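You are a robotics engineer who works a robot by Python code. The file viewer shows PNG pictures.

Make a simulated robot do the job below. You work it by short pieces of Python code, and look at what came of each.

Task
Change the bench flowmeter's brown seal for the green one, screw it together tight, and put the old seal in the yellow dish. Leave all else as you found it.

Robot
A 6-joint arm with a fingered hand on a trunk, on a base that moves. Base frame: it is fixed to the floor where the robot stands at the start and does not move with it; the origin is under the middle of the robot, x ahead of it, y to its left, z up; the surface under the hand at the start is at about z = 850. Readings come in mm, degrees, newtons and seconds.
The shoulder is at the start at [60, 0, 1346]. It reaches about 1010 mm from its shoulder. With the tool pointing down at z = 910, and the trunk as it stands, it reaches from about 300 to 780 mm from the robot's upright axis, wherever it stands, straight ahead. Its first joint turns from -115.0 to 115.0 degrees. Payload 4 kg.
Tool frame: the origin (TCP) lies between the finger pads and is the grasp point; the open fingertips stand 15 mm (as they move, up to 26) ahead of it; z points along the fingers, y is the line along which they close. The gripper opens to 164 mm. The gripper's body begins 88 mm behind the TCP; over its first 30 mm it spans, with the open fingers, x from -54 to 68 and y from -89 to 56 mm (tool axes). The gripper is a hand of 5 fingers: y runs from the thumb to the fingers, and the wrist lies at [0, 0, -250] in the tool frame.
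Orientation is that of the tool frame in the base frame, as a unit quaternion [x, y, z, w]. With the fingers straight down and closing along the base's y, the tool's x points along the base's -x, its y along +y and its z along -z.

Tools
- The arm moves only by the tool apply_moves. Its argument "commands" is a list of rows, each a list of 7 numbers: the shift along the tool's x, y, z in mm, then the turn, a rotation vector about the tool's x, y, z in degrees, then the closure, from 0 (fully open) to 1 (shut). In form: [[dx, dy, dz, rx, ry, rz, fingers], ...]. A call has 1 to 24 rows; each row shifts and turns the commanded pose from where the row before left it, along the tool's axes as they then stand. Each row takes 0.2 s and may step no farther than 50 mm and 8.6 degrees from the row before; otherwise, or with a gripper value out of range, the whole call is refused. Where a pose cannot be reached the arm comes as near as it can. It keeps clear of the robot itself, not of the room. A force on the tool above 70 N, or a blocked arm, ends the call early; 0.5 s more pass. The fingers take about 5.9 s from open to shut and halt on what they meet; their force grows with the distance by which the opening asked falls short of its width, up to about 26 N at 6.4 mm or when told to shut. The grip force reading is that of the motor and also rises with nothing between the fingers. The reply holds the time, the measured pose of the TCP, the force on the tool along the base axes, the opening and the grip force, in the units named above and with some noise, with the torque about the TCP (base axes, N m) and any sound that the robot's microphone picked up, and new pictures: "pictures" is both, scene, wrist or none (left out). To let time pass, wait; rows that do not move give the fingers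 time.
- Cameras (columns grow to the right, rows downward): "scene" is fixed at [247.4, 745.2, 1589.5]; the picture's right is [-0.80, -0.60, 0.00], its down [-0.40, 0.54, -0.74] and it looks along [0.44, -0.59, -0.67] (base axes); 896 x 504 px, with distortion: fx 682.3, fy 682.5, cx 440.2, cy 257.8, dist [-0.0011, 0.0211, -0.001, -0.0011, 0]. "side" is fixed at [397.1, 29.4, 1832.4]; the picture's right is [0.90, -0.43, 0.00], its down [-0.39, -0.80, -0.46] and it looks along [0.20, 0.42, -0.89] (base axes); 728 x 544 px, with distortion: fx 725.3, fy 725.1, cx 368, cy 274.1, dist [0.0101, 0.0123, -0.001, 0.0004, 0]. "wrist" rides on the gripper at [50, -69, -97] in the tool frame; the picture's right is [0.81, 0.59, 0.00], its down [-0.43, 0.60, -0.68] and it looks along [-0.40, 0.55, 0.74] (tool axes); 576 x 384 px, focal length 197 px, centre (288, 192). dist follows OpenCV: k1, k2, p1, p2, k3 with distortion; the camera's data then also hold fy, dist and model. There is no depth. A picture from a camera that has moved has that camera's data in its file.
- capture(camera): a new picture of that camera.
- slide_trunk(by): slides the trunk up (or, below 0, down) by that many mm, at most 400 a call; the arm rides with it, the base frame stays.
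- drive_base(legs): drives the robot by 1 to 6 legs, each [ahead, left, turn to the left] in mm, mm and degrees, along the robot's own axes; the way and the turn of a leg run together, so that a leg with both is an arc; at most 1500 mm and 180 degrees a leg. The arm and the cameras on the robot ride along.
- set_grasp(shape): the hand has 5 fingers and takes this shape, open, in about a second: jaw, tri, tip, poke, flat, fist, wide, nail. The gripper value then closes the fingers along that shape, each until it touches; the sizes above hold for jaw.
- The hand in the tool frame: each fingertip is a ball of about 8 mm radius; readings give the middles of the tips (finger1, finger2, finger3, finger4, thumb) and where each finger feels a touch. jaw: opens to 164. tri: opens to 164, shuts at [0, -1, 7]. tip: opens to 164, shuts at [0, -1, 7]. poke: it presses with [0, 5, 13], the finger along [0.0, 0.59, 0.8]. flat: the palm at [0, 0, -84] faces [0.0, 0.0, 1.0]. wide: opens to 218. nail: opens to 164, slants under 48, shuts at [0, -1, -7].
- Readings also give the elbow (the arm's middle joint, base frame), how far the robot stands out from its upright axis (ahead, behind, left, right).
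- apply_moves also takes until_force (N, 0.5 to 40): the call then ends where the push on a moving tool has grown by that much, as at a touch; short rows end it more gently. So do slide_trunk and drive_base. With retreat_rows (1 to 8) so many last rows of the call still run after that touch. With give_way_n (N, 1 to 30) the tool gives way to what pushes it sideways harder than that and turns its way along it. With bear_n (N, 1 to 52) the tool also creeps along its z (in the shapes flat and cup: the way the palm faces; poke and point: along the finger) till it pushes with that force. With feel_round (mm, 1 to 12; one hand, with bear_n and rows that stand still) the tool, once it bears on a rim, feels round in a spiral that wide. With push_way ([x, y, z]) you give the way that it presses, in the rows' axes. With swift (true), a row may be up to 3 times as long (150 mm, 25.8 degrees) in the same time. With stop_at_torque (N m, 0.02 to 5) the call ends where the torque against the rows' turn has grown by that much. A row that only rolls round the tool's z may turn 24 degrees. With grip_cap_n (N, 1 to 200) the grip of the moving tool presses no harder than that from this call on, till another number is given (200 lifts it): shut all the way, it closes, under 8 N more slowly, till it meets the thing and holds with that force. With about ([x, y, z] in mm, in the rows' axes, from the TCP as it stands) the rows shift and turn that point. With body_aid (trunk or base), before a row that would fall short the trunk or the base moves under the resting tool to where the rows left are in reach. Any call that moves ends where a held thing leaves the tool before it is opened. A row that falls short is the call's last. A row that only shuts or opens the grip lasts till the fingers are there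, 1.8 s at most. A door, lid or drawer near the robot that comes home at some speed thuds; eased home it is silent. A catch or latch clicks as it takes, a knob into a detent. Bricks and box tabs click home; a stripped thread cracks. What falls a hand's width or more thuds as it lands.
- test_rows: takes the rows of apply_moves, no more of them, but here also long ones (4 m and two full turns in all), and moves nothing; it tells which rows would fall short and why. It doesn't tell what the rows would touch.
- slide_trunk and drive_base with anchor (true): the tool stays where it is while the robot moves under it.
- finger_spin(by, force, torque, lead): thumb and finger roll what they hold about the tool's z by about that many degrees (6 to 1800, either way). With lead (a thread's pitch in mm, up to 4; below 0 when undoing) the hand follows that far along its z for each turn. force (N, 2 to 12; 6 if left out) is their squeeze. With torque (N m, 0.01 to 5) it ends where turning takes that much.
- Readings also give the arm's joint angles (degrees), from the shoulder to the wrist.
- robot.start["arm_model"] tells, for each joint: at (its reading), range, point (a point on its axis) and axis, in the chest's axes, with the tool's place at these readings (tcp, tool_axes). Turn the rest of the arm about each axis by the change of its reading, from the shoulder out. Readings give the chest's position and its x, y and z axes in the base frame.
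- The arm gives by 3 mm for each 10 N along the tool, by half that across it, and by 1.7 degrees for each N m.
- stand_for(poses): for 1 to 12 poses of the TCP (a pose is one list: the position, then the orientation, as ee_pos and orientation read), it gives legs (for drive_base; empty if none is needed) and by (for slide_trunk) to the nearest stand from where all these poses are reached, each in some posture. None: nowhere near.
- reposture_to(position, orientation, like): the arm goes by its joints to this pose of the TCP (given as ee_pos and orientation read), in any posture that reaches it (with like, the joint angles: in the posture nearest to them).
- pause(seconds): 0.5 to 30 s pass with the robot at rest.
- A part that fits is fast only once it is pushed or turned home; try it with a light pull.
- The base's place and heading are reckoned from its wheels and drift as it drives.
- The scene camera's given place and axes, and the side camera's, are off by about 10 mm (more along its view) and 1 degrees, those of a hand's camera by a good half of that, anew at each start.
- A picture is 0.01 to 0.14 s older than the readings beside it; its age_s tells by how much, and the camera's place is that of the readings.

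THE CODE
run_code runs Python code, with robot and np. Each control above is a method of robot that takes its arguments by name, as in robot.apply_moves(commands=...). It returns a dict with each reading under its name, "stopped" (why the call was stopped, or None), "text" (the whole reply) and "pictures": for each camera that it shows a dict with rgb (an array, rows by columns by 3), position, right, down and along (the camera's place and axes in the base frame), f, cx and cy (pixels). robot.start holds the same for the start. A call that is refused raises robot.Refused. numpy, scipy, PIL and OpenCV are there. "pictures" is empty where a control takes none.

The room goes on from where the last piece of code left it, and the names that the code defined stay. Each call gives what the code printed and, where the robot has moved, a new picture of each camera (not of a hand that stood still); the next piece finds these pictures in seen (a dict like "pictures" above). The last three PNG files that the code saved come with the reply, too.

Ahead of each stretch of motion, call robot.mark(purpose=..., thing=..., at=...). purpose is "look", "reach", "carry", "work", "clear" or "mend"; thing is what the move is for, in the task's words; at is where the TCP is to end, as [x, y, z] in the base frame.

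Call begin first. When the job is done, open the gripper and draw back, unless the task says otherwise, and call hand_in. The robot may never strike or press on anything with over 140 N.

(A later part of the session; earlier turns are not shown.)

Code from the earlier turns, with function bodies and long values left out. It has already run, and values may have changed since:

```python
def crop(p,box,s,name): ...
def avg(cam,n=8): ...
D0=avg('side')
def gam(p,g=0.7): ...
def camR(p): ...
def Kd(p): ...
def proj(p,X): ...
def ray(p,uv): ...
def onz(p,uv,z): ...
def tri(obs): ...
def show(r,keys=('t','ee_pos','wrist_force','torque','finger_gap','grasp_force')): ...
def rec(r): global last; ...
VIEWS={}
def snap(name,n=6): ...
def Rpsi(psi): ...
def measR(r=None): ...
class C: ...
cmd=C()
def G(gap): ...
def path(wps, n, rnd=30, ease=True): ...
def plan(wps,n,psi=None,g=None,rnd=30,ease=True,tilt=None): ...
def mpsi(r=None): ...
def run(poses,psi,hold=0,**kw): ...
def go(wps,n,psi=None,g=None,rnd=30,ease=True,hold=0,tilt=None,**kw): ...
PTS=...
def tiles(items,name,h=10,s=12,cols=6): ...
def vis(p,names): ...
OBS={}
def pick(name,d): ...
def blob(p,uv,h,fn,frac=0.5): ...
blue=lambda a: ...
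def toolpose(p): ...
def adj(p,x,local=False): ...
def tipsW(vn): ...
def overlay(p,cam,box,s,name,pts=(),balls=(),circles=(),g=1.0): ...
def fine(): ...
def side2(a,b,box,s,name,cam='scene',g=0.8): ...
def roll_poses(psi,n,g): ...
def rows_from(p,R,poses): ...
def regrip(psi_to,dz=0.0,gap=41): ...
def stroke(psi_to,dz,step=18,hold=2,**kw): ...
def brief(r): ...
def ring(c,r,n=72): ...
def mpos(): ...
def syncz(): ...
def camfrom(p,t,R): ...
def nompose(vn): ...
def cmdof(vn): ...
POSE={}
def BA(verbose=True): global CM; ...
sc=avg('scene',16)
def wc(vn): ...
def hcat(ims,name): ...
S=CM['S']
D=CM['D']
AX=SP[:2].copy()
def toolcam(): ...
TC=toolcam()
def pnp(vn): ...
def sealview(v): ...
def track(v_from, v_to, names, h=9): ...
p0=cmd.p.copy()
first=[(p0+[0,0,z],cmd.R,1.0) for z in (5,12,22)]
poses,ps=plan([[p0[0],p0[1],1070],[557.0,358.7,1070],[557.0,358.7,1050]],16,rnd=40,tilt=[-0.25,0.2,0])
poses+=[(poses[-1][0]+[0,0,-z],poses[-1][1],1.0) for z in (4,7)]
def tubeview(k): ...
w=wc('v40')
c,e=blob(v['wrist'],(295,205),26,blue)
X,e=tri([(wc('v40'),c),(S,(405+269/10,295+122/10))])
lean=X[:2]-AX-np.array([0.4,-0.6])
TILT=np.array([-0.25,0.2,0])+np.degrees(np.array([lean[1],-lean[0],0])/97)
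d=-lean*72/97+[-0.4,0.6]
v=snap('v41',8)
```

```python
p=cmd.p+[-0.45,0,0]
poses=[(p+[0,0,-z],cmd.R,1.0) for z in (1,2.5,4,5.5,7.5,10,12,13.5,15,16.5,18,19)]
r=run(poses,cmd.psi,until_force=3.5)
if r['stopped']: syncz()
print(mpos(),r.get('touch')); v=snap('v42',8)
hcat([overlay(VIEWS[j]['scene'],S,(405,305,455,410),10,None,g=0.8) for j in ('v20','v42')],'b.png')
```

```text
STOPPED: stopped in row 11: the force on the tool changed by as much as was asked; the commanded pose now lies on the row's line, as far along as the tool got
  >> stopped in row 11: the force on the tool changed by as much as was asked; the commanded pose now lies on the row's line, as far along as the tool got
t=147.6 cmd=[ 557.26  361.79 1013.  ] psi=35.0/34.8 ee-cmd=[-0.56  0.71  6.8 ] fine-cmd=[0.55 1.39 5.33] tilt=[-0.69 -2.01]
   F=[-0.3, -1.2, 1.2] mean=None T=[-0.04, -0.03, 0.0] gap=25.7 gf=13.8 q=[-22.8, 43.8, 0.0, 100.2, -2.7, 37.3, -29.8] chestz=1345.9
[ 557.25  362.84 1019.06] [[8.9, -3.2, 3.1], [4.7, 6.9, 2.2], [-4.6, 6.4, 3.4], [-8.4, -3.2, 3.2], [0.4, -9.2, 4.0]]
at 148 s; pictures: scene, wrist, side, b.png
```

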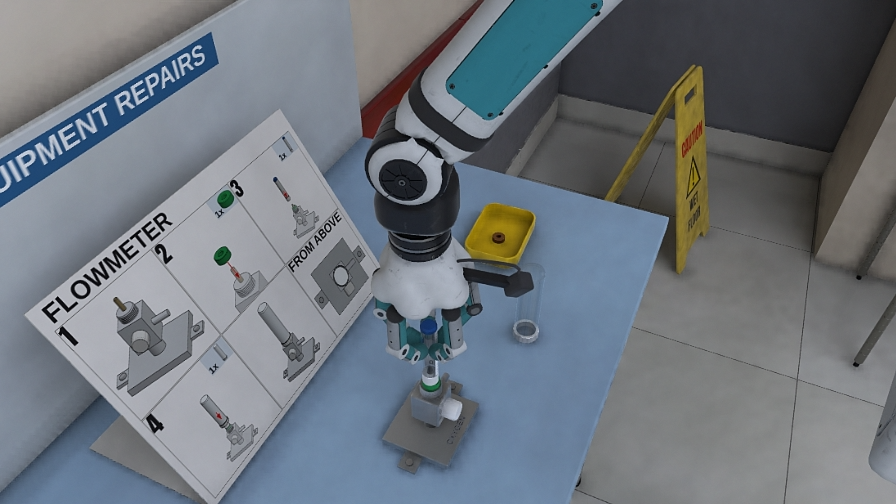

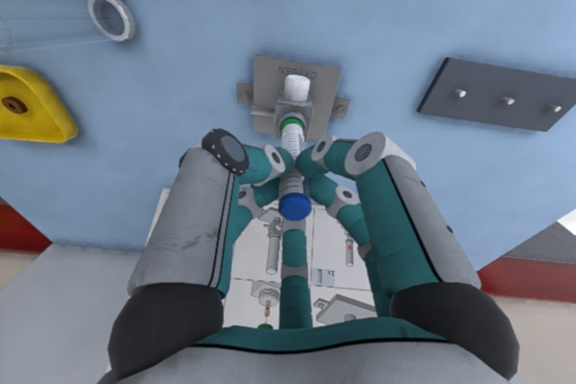

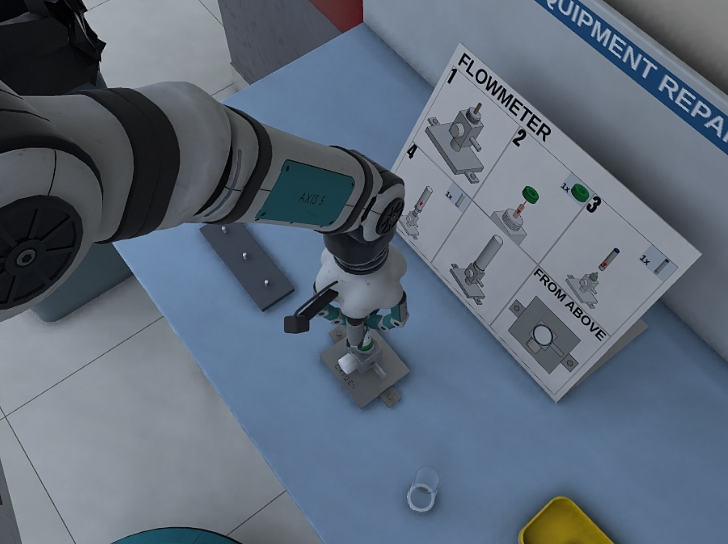

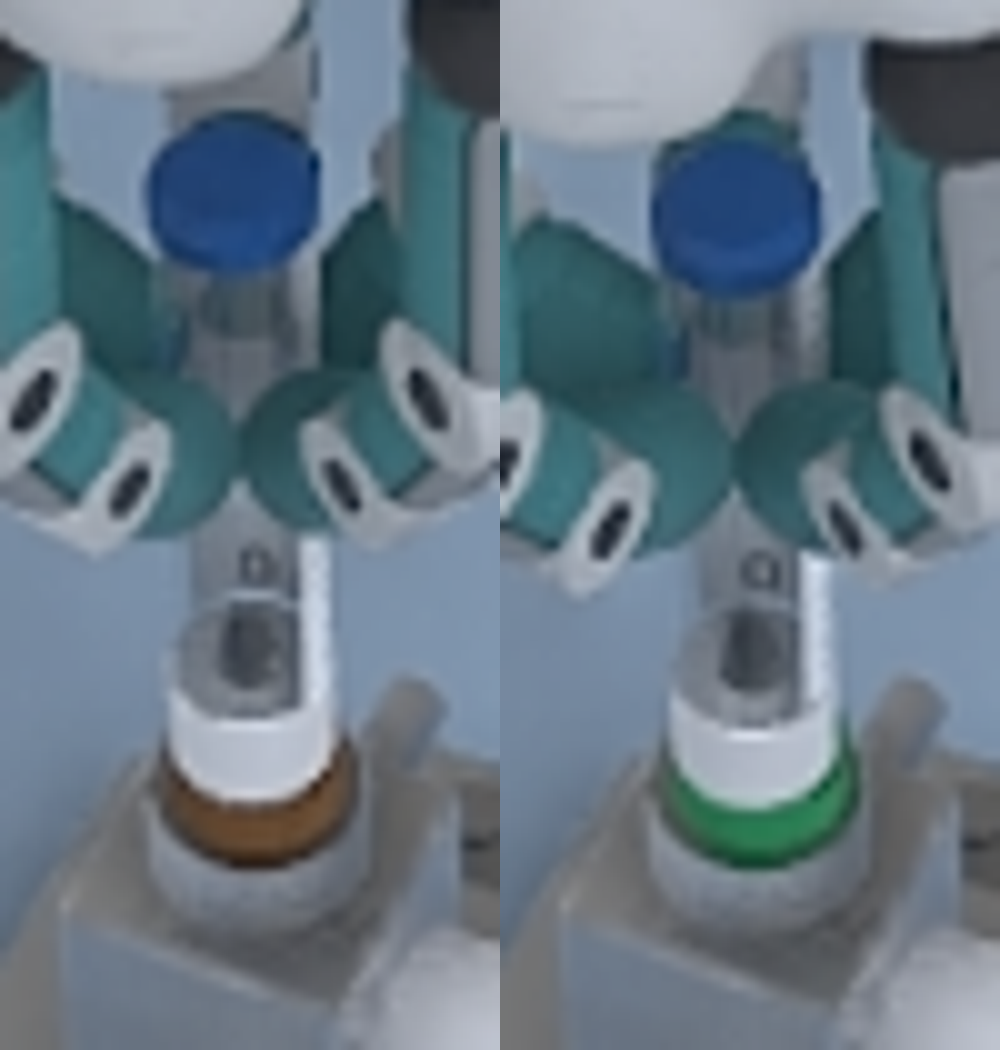

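```python
hcat([overlay(VIEWS['v38']['side'],D,(400,460,445,520),12,None,circles=[([542.6,158.4,850],18),([542.6,158.4,860],18),([542.6,158.4,975],16)],g=0.7),overlay(VIEWS['v33']['scene'],S,(505,255,555,350),10,None,circles=[([542.6,158.4,850],18),([542.6,158.4,860],18),([542.6,158.4,975],16)],g=0.8)],'c.png')
robot.mark(purpose='clear',thing='flowmeter inner tube',at=[*AX,1085])
r=run([(cmd.p.copy(),cmd.R,G(40))],cmd.psi); print(r['fingertips'],r.get('touch'))
CV=np.array([542.6,158.4])
robot.mark(purpose='reach',thing='flowmeter cover',at=[*CV,947])
poses,ps=plan([[cmd.p[0],cmd.p[1]-1,1110],[*CV,1075],[*CV,1005]],18,psi=-75,g=G(50),rnd=35,tilt=[-0.15,0.25,0])
r=run(poses,ps); v=snap('v43',6)
t,R=nompose('v43')
overlay(v['wrist'],wc('v43'),(220,60,370,220),6,'a.png',circles=[([*CV,850],18),([*CV,975],16)])
hcat([overlay(p_,S,(405,305,455,410),10,None,g=0.8) for p_ in (sc,v['scene'])],'b.png')
```

```text
t=149.1 cmd=[ 557.26  361.79 1019.06] psi=35.0/34.8 ee-cmd=[-1.16  0.01 -2.36] fine-cmd=[ 0.28  0.1  -2.18] tilt=[-0.61 -2.1 ]
   F=[-0.3, -0.3, 0.8] mean=[0.29, -0.41, 0.91] T=[-0.03, 0.0, 0.0] gap=40.5 gf=0.0 q=[-22.7, 43.9, 0.0, 100.1, -2.7, 37.4, -30.0] chestz=1345.9
[[25.9, -8.6, 6.2], [16.0, 21.7, 5.9], [-16.1, 21.9, 6.1], [-26.0, -9.0, 5.8], [0.2, -27.7, 6.3]] None
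t=153.2 cmd=[ 542.6  158.4 1005. ] psi=-75.0/-75.2 ee-cmd=[-0.9  0.3 -3. ] fine-cmd=[ 0.97 -0.55 -3.  ] tilt=[-0.13  0.15]
   F=[0.3, -0.6, 0.3] mean=None T=[-0.02, 0.01, -0.02] gap=50.3 gf=0.0 q=[0.4, 39.9, 0.0, 112.1, 0.4, 28.1, -165.6] chestz=1345.8
at 153 s; pictures: scene, wrist, side, c.png, a.png, b.png
```

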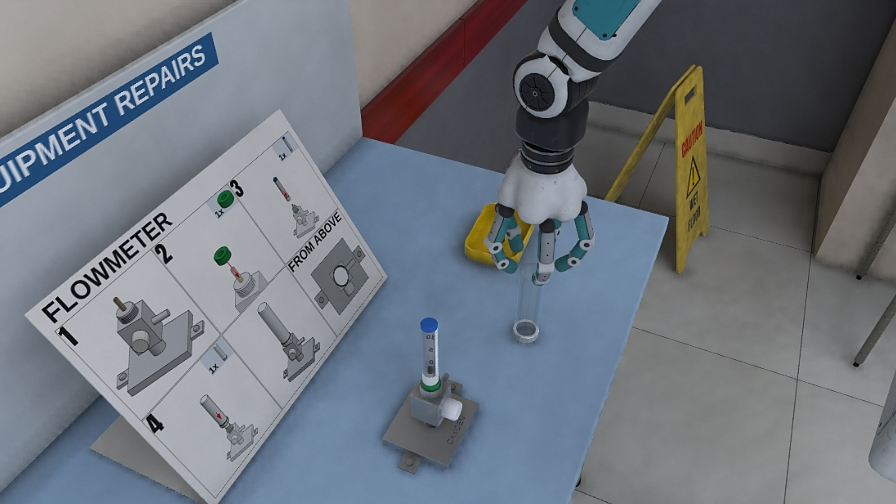

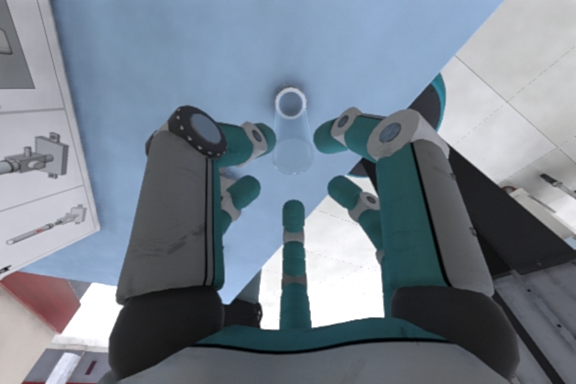

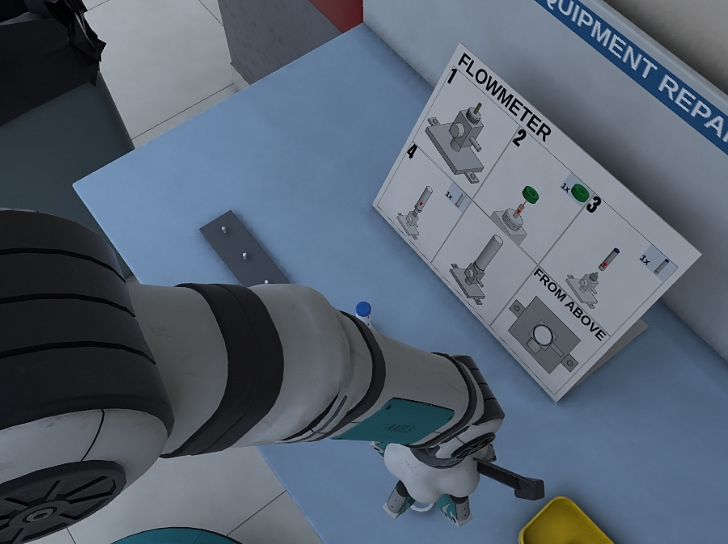

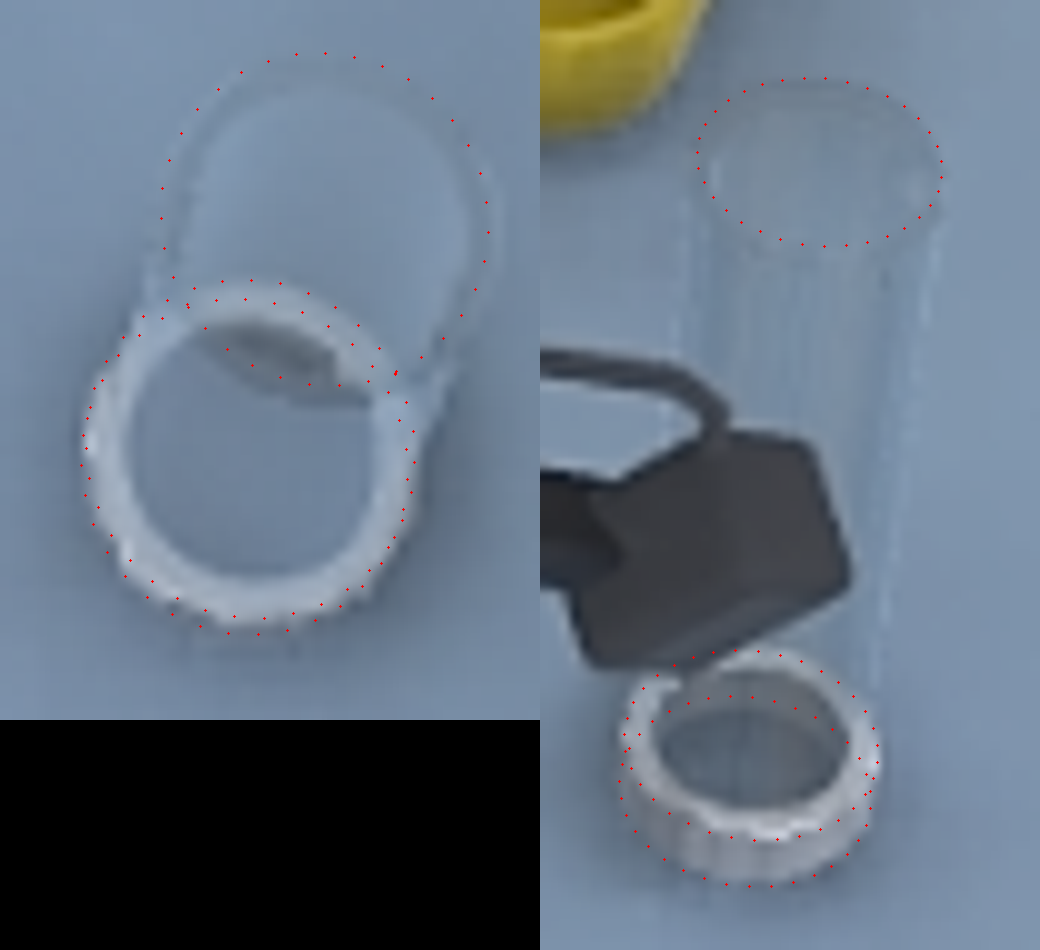

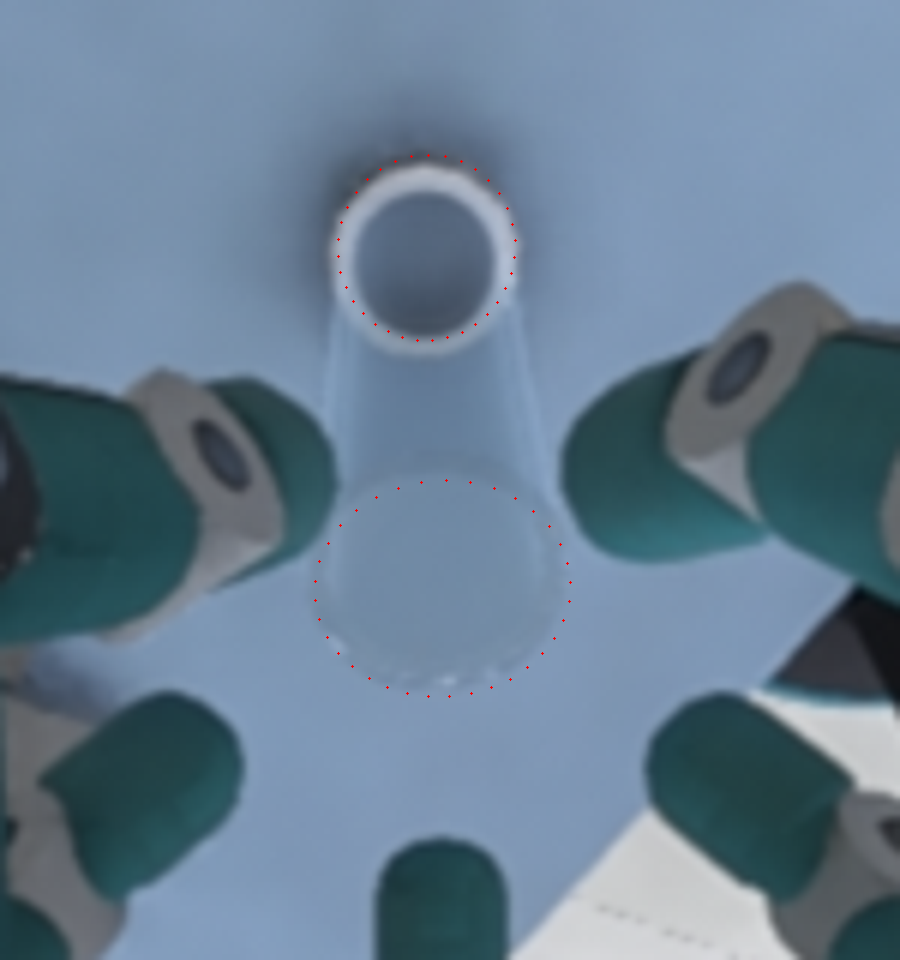

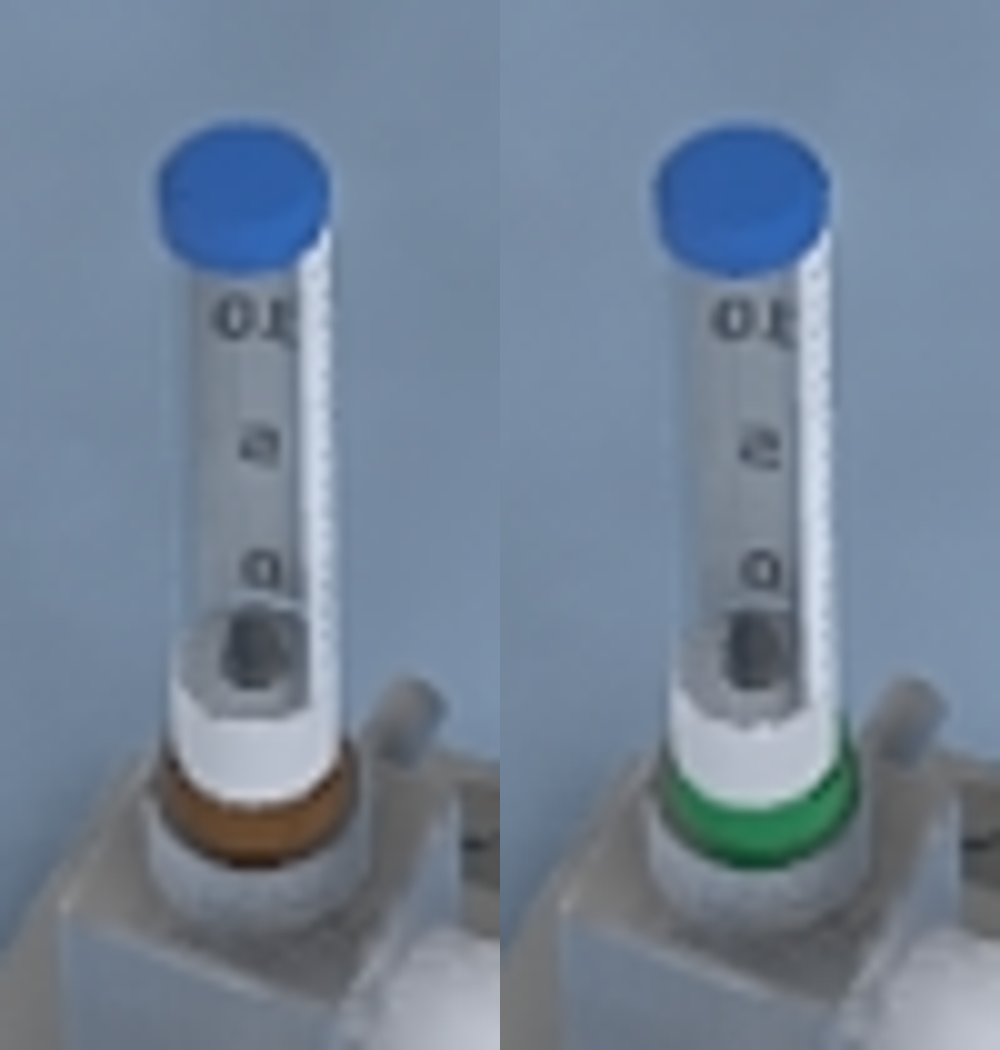

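```python
cmd.p[2]-=2.0
r=go([[542.8,158.3,947]],7,g=G(42),tilt=[-0.2,0.2,0]); v=snap('v44',6)
r=run([(cmd.p.copy(),cmd.R,1.0)]*2,cmd.psi,grip_cap_n=18); print(r['fingertips'],r.get('touch')); v=snap('v45',6)
hcat([overlay(VIEWS[k]['wrist'],TC,(235,85,355,250),5,None,circles=[([0,0,-27.5],16),([0,0,87],13.5)],g=0.9) for k in ('v44','v45')],'a.png')
```

```text
t=154.9 cmd=[542.8 158.3 947. ] psi=-75.0/-75.2 ee-cmd=[ 0.9 -1.4  0.8] fine-cmd=[-0.29 -0.76  0.72] tilt=[-0.2   0.29]
   F=[0.3, 0.6, -0.9] mean=None T=[-0.01, -0.02, 0.03] gap=42.7 gf=0.0 q=[0.5, 47.6, 0.0, 109.4, 0.5, 23.1, -165.7] chestz=1345.8
t=156.8 cmd=[542.8 158.3 947. ] psi=-75.0/-75.2 ee-cmd=[ 0.9 -1.4  0.7] fine-cmd=[-0.3  -0.76  0.63] tilt=[-0.21  0.29]
   F=[0.7, -0.3, -0.3] mean=[-0.01, -0.08, 0.24] T=[0.03, -0.03, 0.02] gap=26.2 gf=14.2 q=[0.5, 47.6, 0.0, 109.4, 0.5, 23.1, -165.6] chestz=1345.8
[[19.9, -5.7, 8.0], [13.6, 18.6, 7.4], [-14.2, 17.5, 7.3], [-21.1, -6.3, 6.7], [0.1, -20.8, 6.9]] [[15.1, -5.6, 7.8], [10.4, 14.7, 6.8], [-9.9, 15.4, 6.3], [-15.9, -5.4, 6.7], [-0.1, -15.3, 7.0]]
at 157 s; pictures: scene, wrist, side, a.png
```

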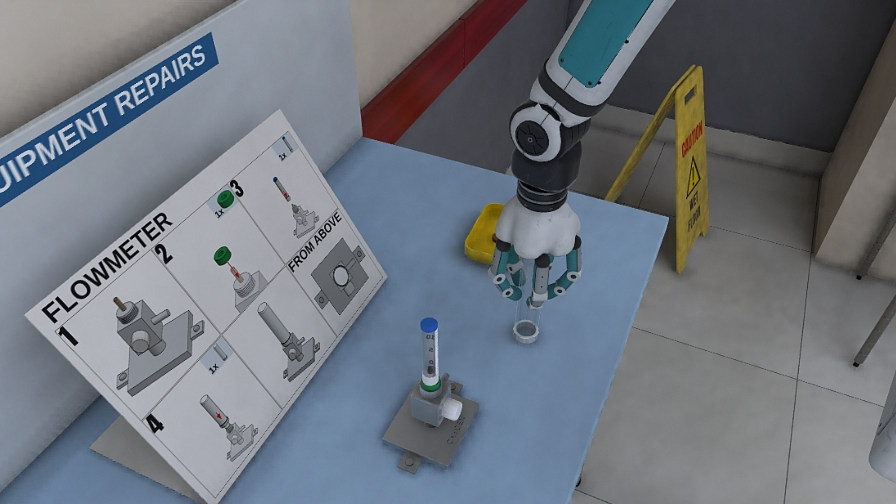

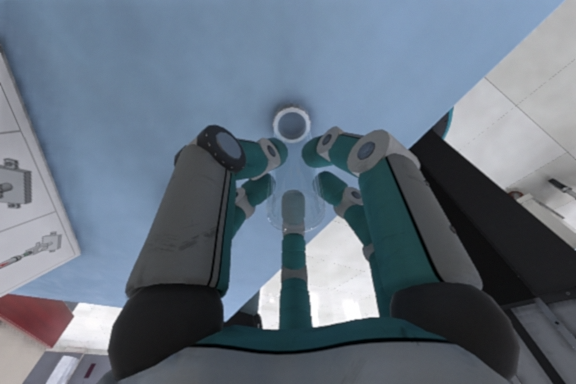

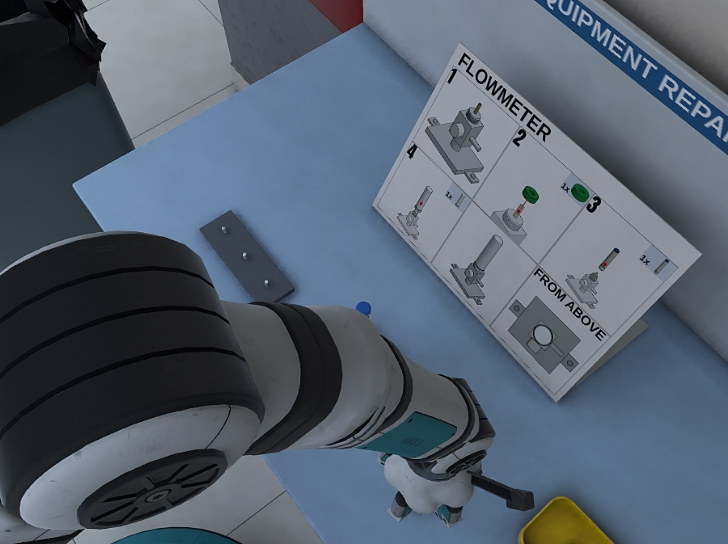

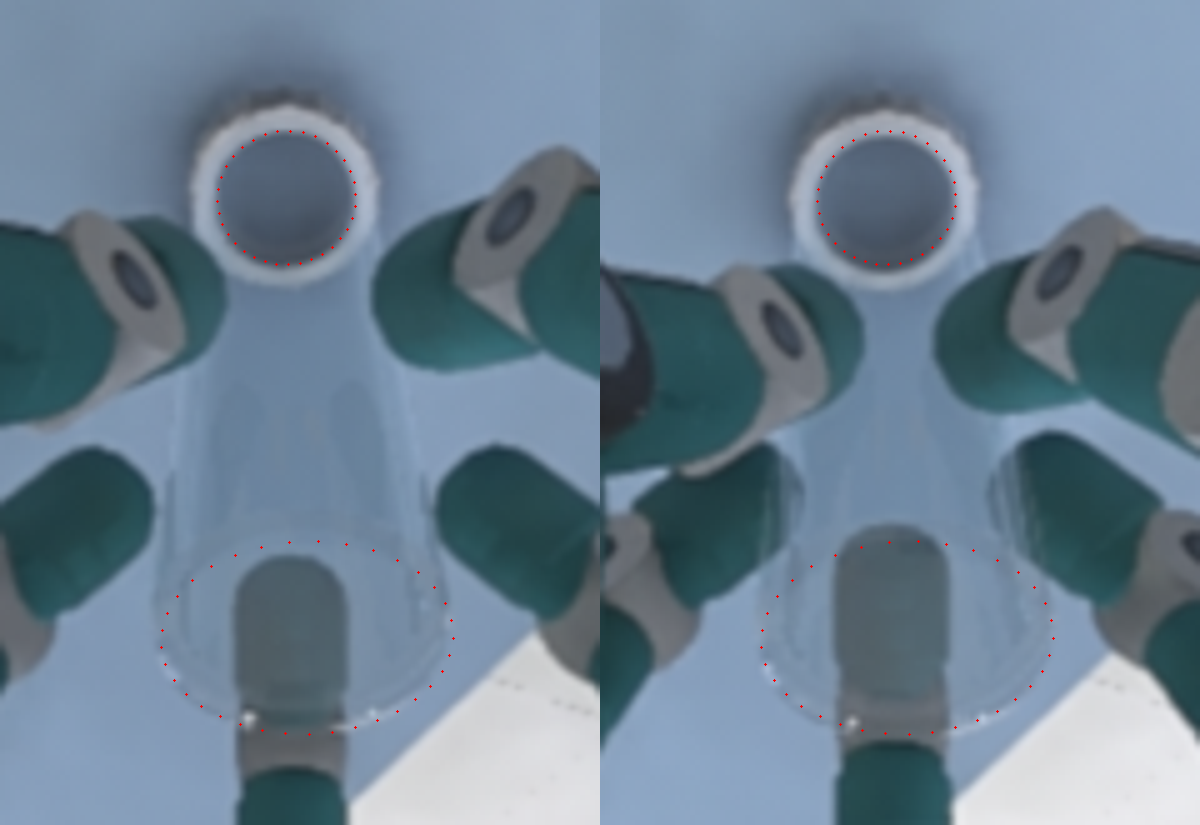

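```python
robot.mark(purpose='carry',thing='flowmeter cover',at=[*AX,1026])
r=go([[cmd.p[0],cmd.p[1],1040],[548,240,1180],[557.3,359.3,1180],[557.3,359.3,1150]],20,psi=-98,rnd=45,tilt=[-0.3,0.15,0]); v=snap('v46',8); print(r.get('touch'))
def covview(k,zb):
    a=overlay(VIEWS[k]['wrist'],wc(k),(255,60,335,160),8,None,circles=[([*AX,zb+10],13.5)],g=0.9)
    u=proj(S,[*AX,zb]); b=overlay(VIEWS[k]['scene'],S,(400,int(u[1])-95,460,int(u[1])+35),7,None,circles=[([*AX,zb],18),([*AX,zb+125],16)],g=0.8)
    u=proj(D,[*AX,zb]); c=overlay(VIEWS[k]['side'],D,(340,int(u[1])-40,390,int(u[1])+35),8,None,circles=[([*AX,zb],18)],g=0.7)
    hcat([a,b,c],'a.png')
covview('v46',mpos()[2]-96.3)
```

```text
t=161.4 cmd=[ 557.3  359.3 1150. ] psi=-98.0/-98.1 ee-cmd=[ 0.1 -0.1  0.8] fine-cmd=[ 1.31 -1.35  0.1 ] tilt=[-0.03 -0.06]
   F=[0.6, 0.0, -0.6] mean=None T=[-0.01, -0.01, 0.01] gap=26.4 gf=17.6 q=[-21.6, 28.6, 0.0, 102.2, 0.0, 49.1, -166.1] chestz=1346.0
[[14.5, -5.3, 7.4], [9.6, 13.3, 5.9], [-8.5, 15.5, 7.0], [-15.4, -5.7, 6.5], [0.2, -15.8, 6.8]]
at 161 s; pictures: scene, wrist, side, a.png
```

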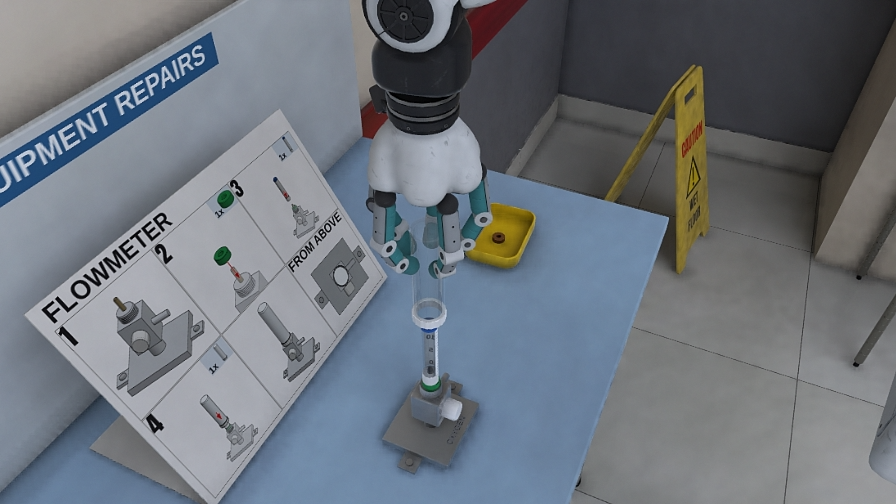

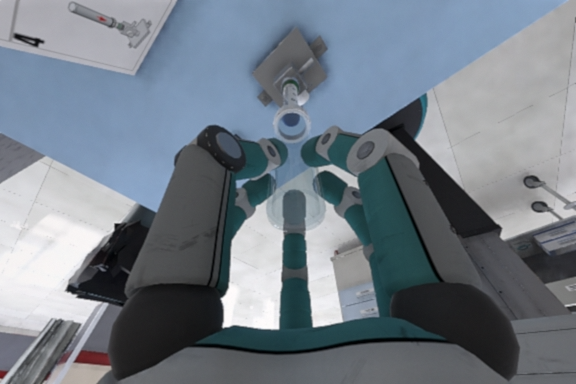

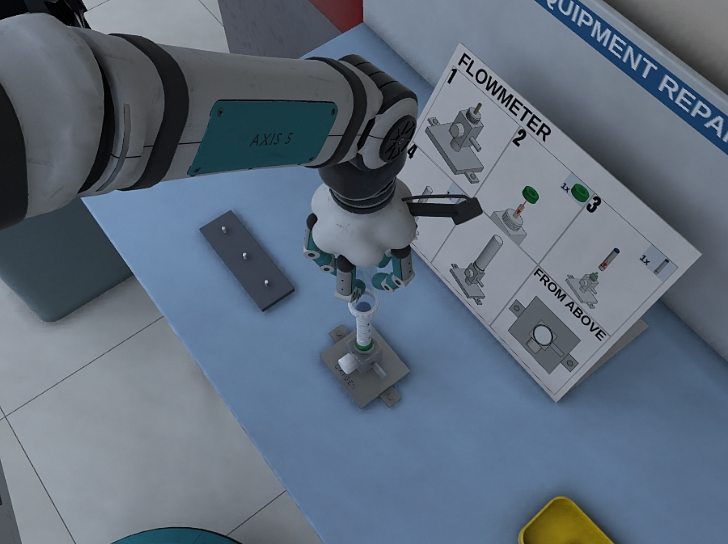

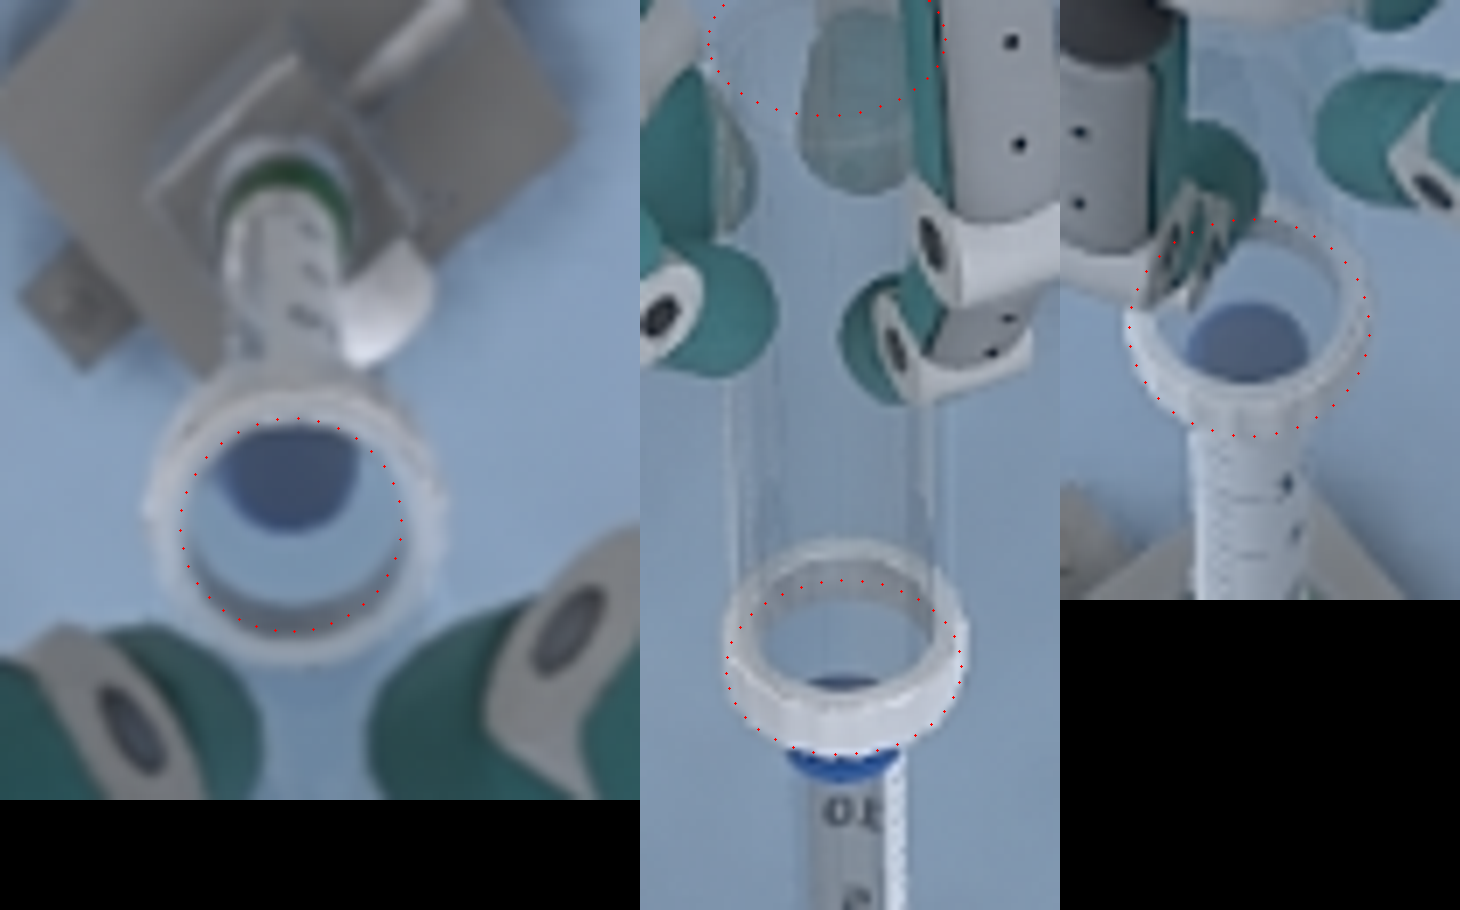

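```python
r=go([[557.4,359.5,1043]],10,ease=False,tilt=[-0.3,0.15,0],until_force=3); 
if r['stopped']: syncz()
v=snap('v47',8); track('v8','v47',['A','C','D','k1']); covview('v47',POSE['v47'][0][2]-96.3)
```

```text
t=166.3 cmd=[ 557.4  359.5 1043. ] psi=-98.0/-98.4 ee-cmd=[-1.4 -0.9  1. ] fine-cmd=[ 0.09 -0.99  0.48] tilt=[-0.11 -0.09]
   F=[-0.9, -0.1, 0.1] mean=None T=[-0.01, -0.02, -0.01] gap=26.4 gf=18.1 q=[-21.7, 39.9, 0.0, 102.6, 0.0, 37.5, -166.2] chestz=1346.0
v47 cost 1.0 pose [ 556.99  358.   1043.69] -cmd [-0.41 -1.5   0.69]
at 166 s; pictures: scene, wrist, side, a.png
```

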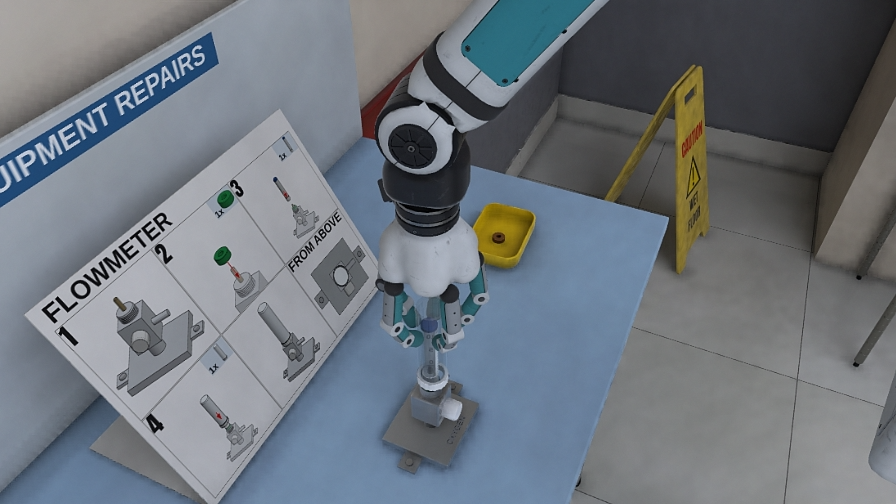

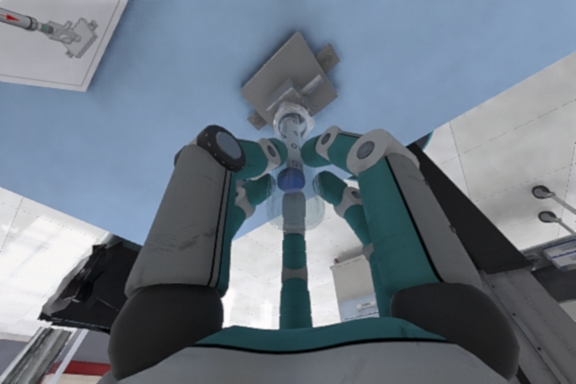

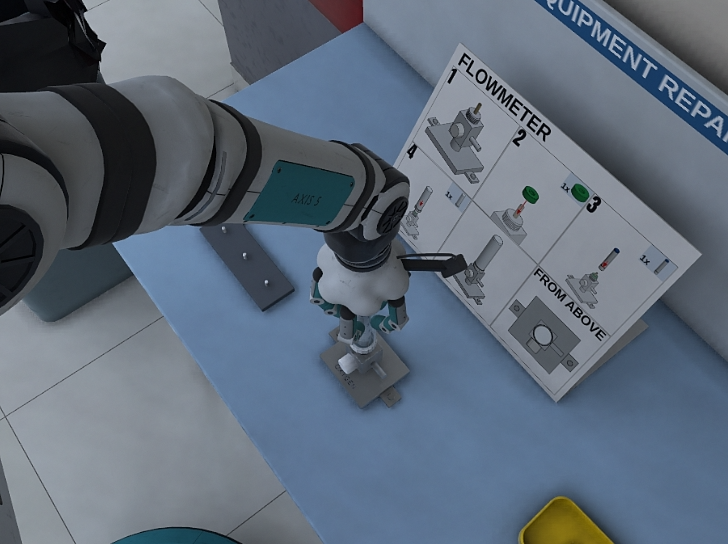

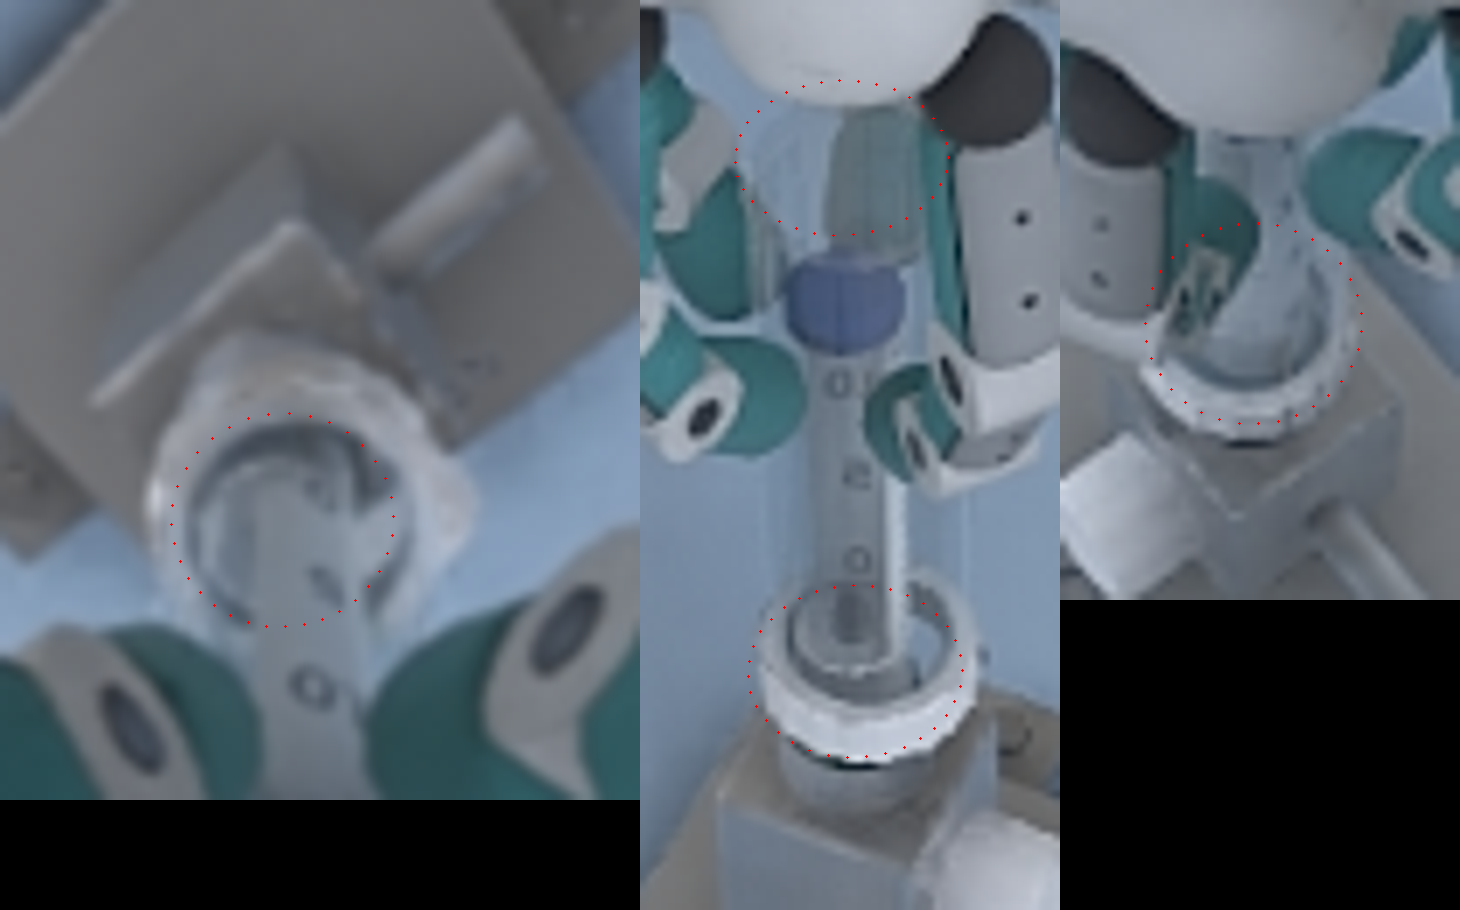

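```python
r=go([cmd.p+[1.4,1.2,-3],cmd.p+[1.4,1.2,-8]],4,rnd=2,ease=False,tilt=[-0.3,0.15,0],until_force=3)
if r['stopped']: syncz()
v=snap('v48',8); track('v8','v48',['A','C','D','k1']); covview('v48',POSE['v48'][0][2]-96.3)
```

```text
t=168.2 cmd=[ 558.8  360.7 1035. ] psi=-98.0/-98.4 ee-cmd=[ 0.7  0.2 -1.1] fine-cmd=[ 1.17 -1.54 -1.53] tilt=[-0.08 -0.04]
   F=[0.3, 0.1, -0.7] mean=None T=[0.01, 0.01, 0.0] gap=26.4 gf=17.6 q=[-21.8, 41.3, 0.0, 101.7, 0.0, 36.9, -166.1] chestz=1346.0
v48 cost 4.3 pose [ 559.3   359.66 1034.03] -cmd [ 0.5  -1.04 -0.97]
at 168 s; pictures: scene, wrist, side, a.png
```

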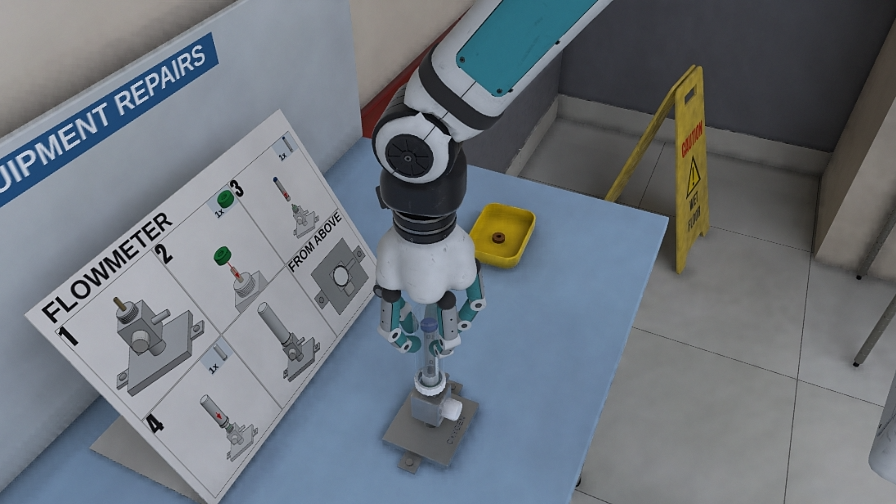

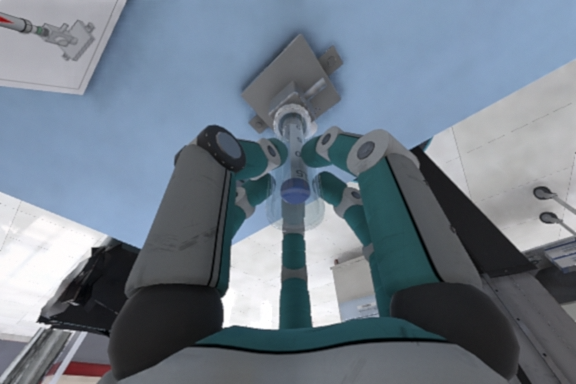

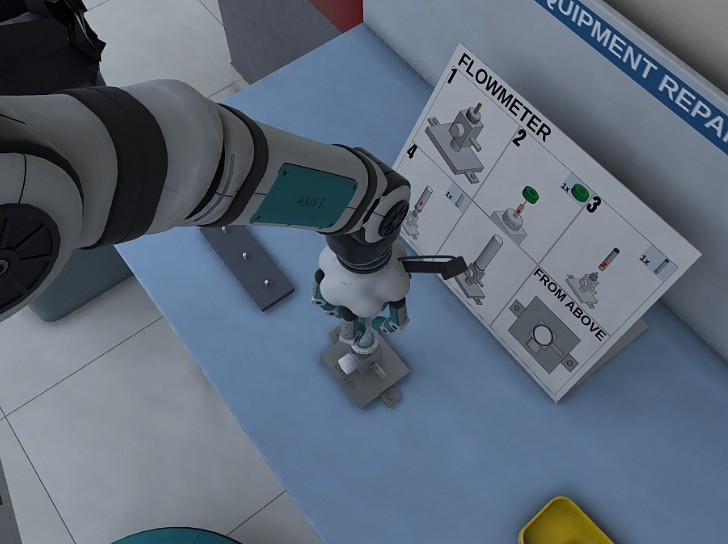

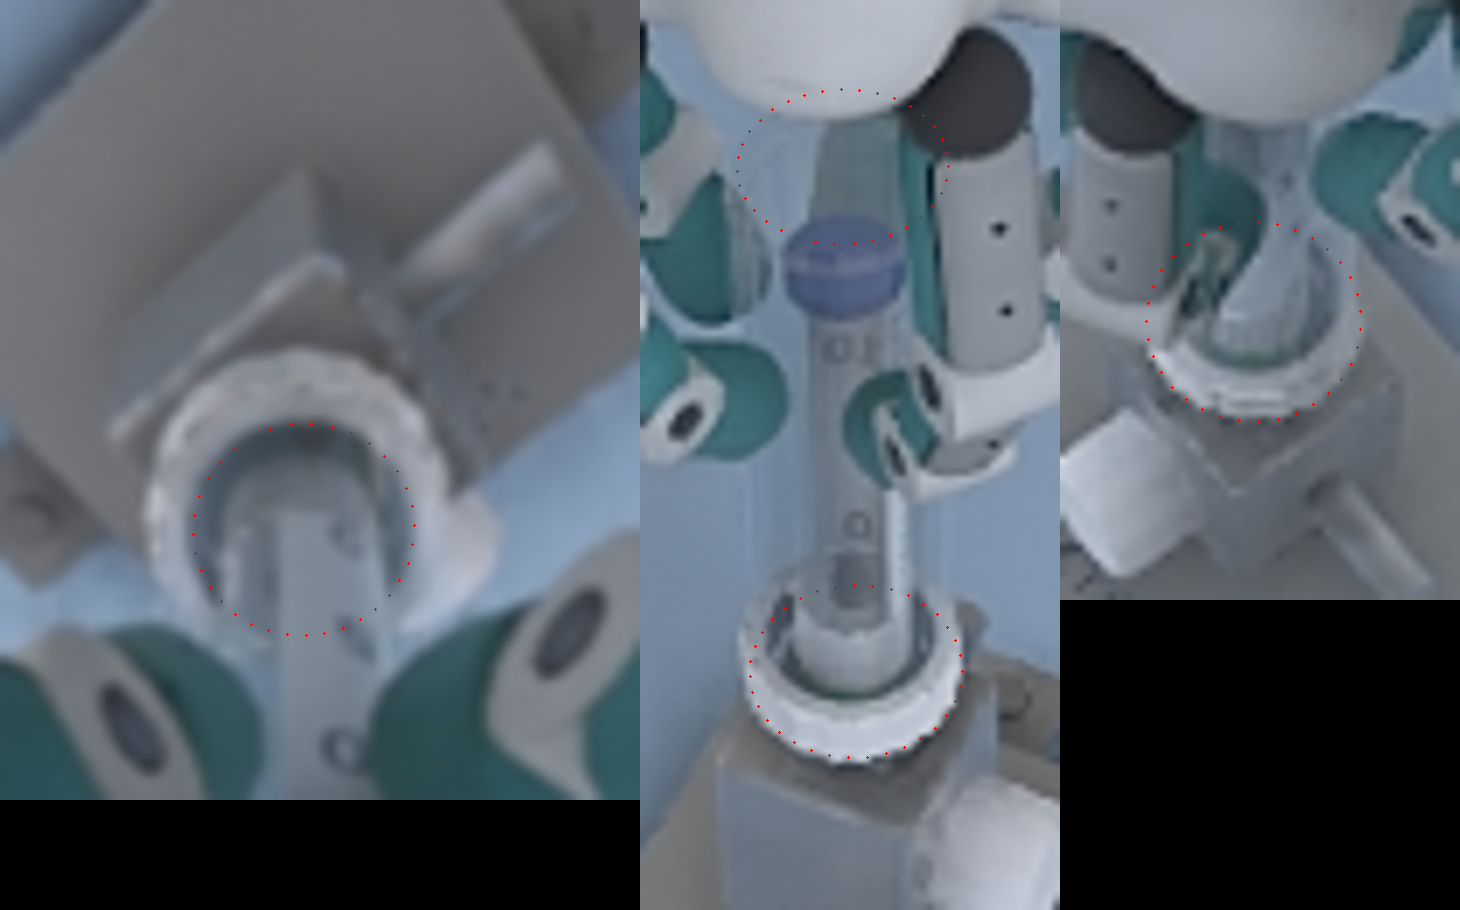

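```python
p=cmd.p+[-0.7,-0.2,0]
poses=[(p+[0,0,-z],cmd.R,1.0) for z in (1,2.5,4,5.5,7,8.5,10,11.5,13)]
r=run(poses,cmd.psi,until_force=4)
if r['stopped']: syncz()
v=snap('v49',8); track('v8','v49',['A','C','D','k1'])
def cmpcollar(keys,name='b.png'): hcat([crop(gam(VIEWS[k]['scene'],0.8),(405,355,455,420),9,'tmp.jpg') for k in keys],name)
cmpcollar(['v14','v15','v49'])
```

```text
STOPPED: stopped in row 7: the force on the tool changed by as much as was asked; the commanded pose now lies on the row's line, as far along as the tool got
  >> stopped in row 7: the force on the tool changed by as much as was asked; the commanded pose now lies on the row's line, as far along as the tool got
t=170.0 cmd=[ 558.1  360.5 1022. ] psi=-98.0/-98.4 ee-cmd=[ 0.5 -0.6  5.9] fine-cmd=[ 1.82 -0.98  5.63] tilt=[-0.15 -0.09]
   F=[-1.6, -2.6, 0.0] mean=None T=[-0.07, -0.01, 0.01] gap=26.4 gf=18.0 q=[-21.8, 42.1, 0.0, 101.5, -0.1, 36.4, -165.9] chestz=1346.0
v49 cost 3.2 pose [ 558.73  359.6  1027.81] -cmd [ 0.63 -0.9   0.04]
at 170 s; pictures: scene, wrist, side, b.png
```

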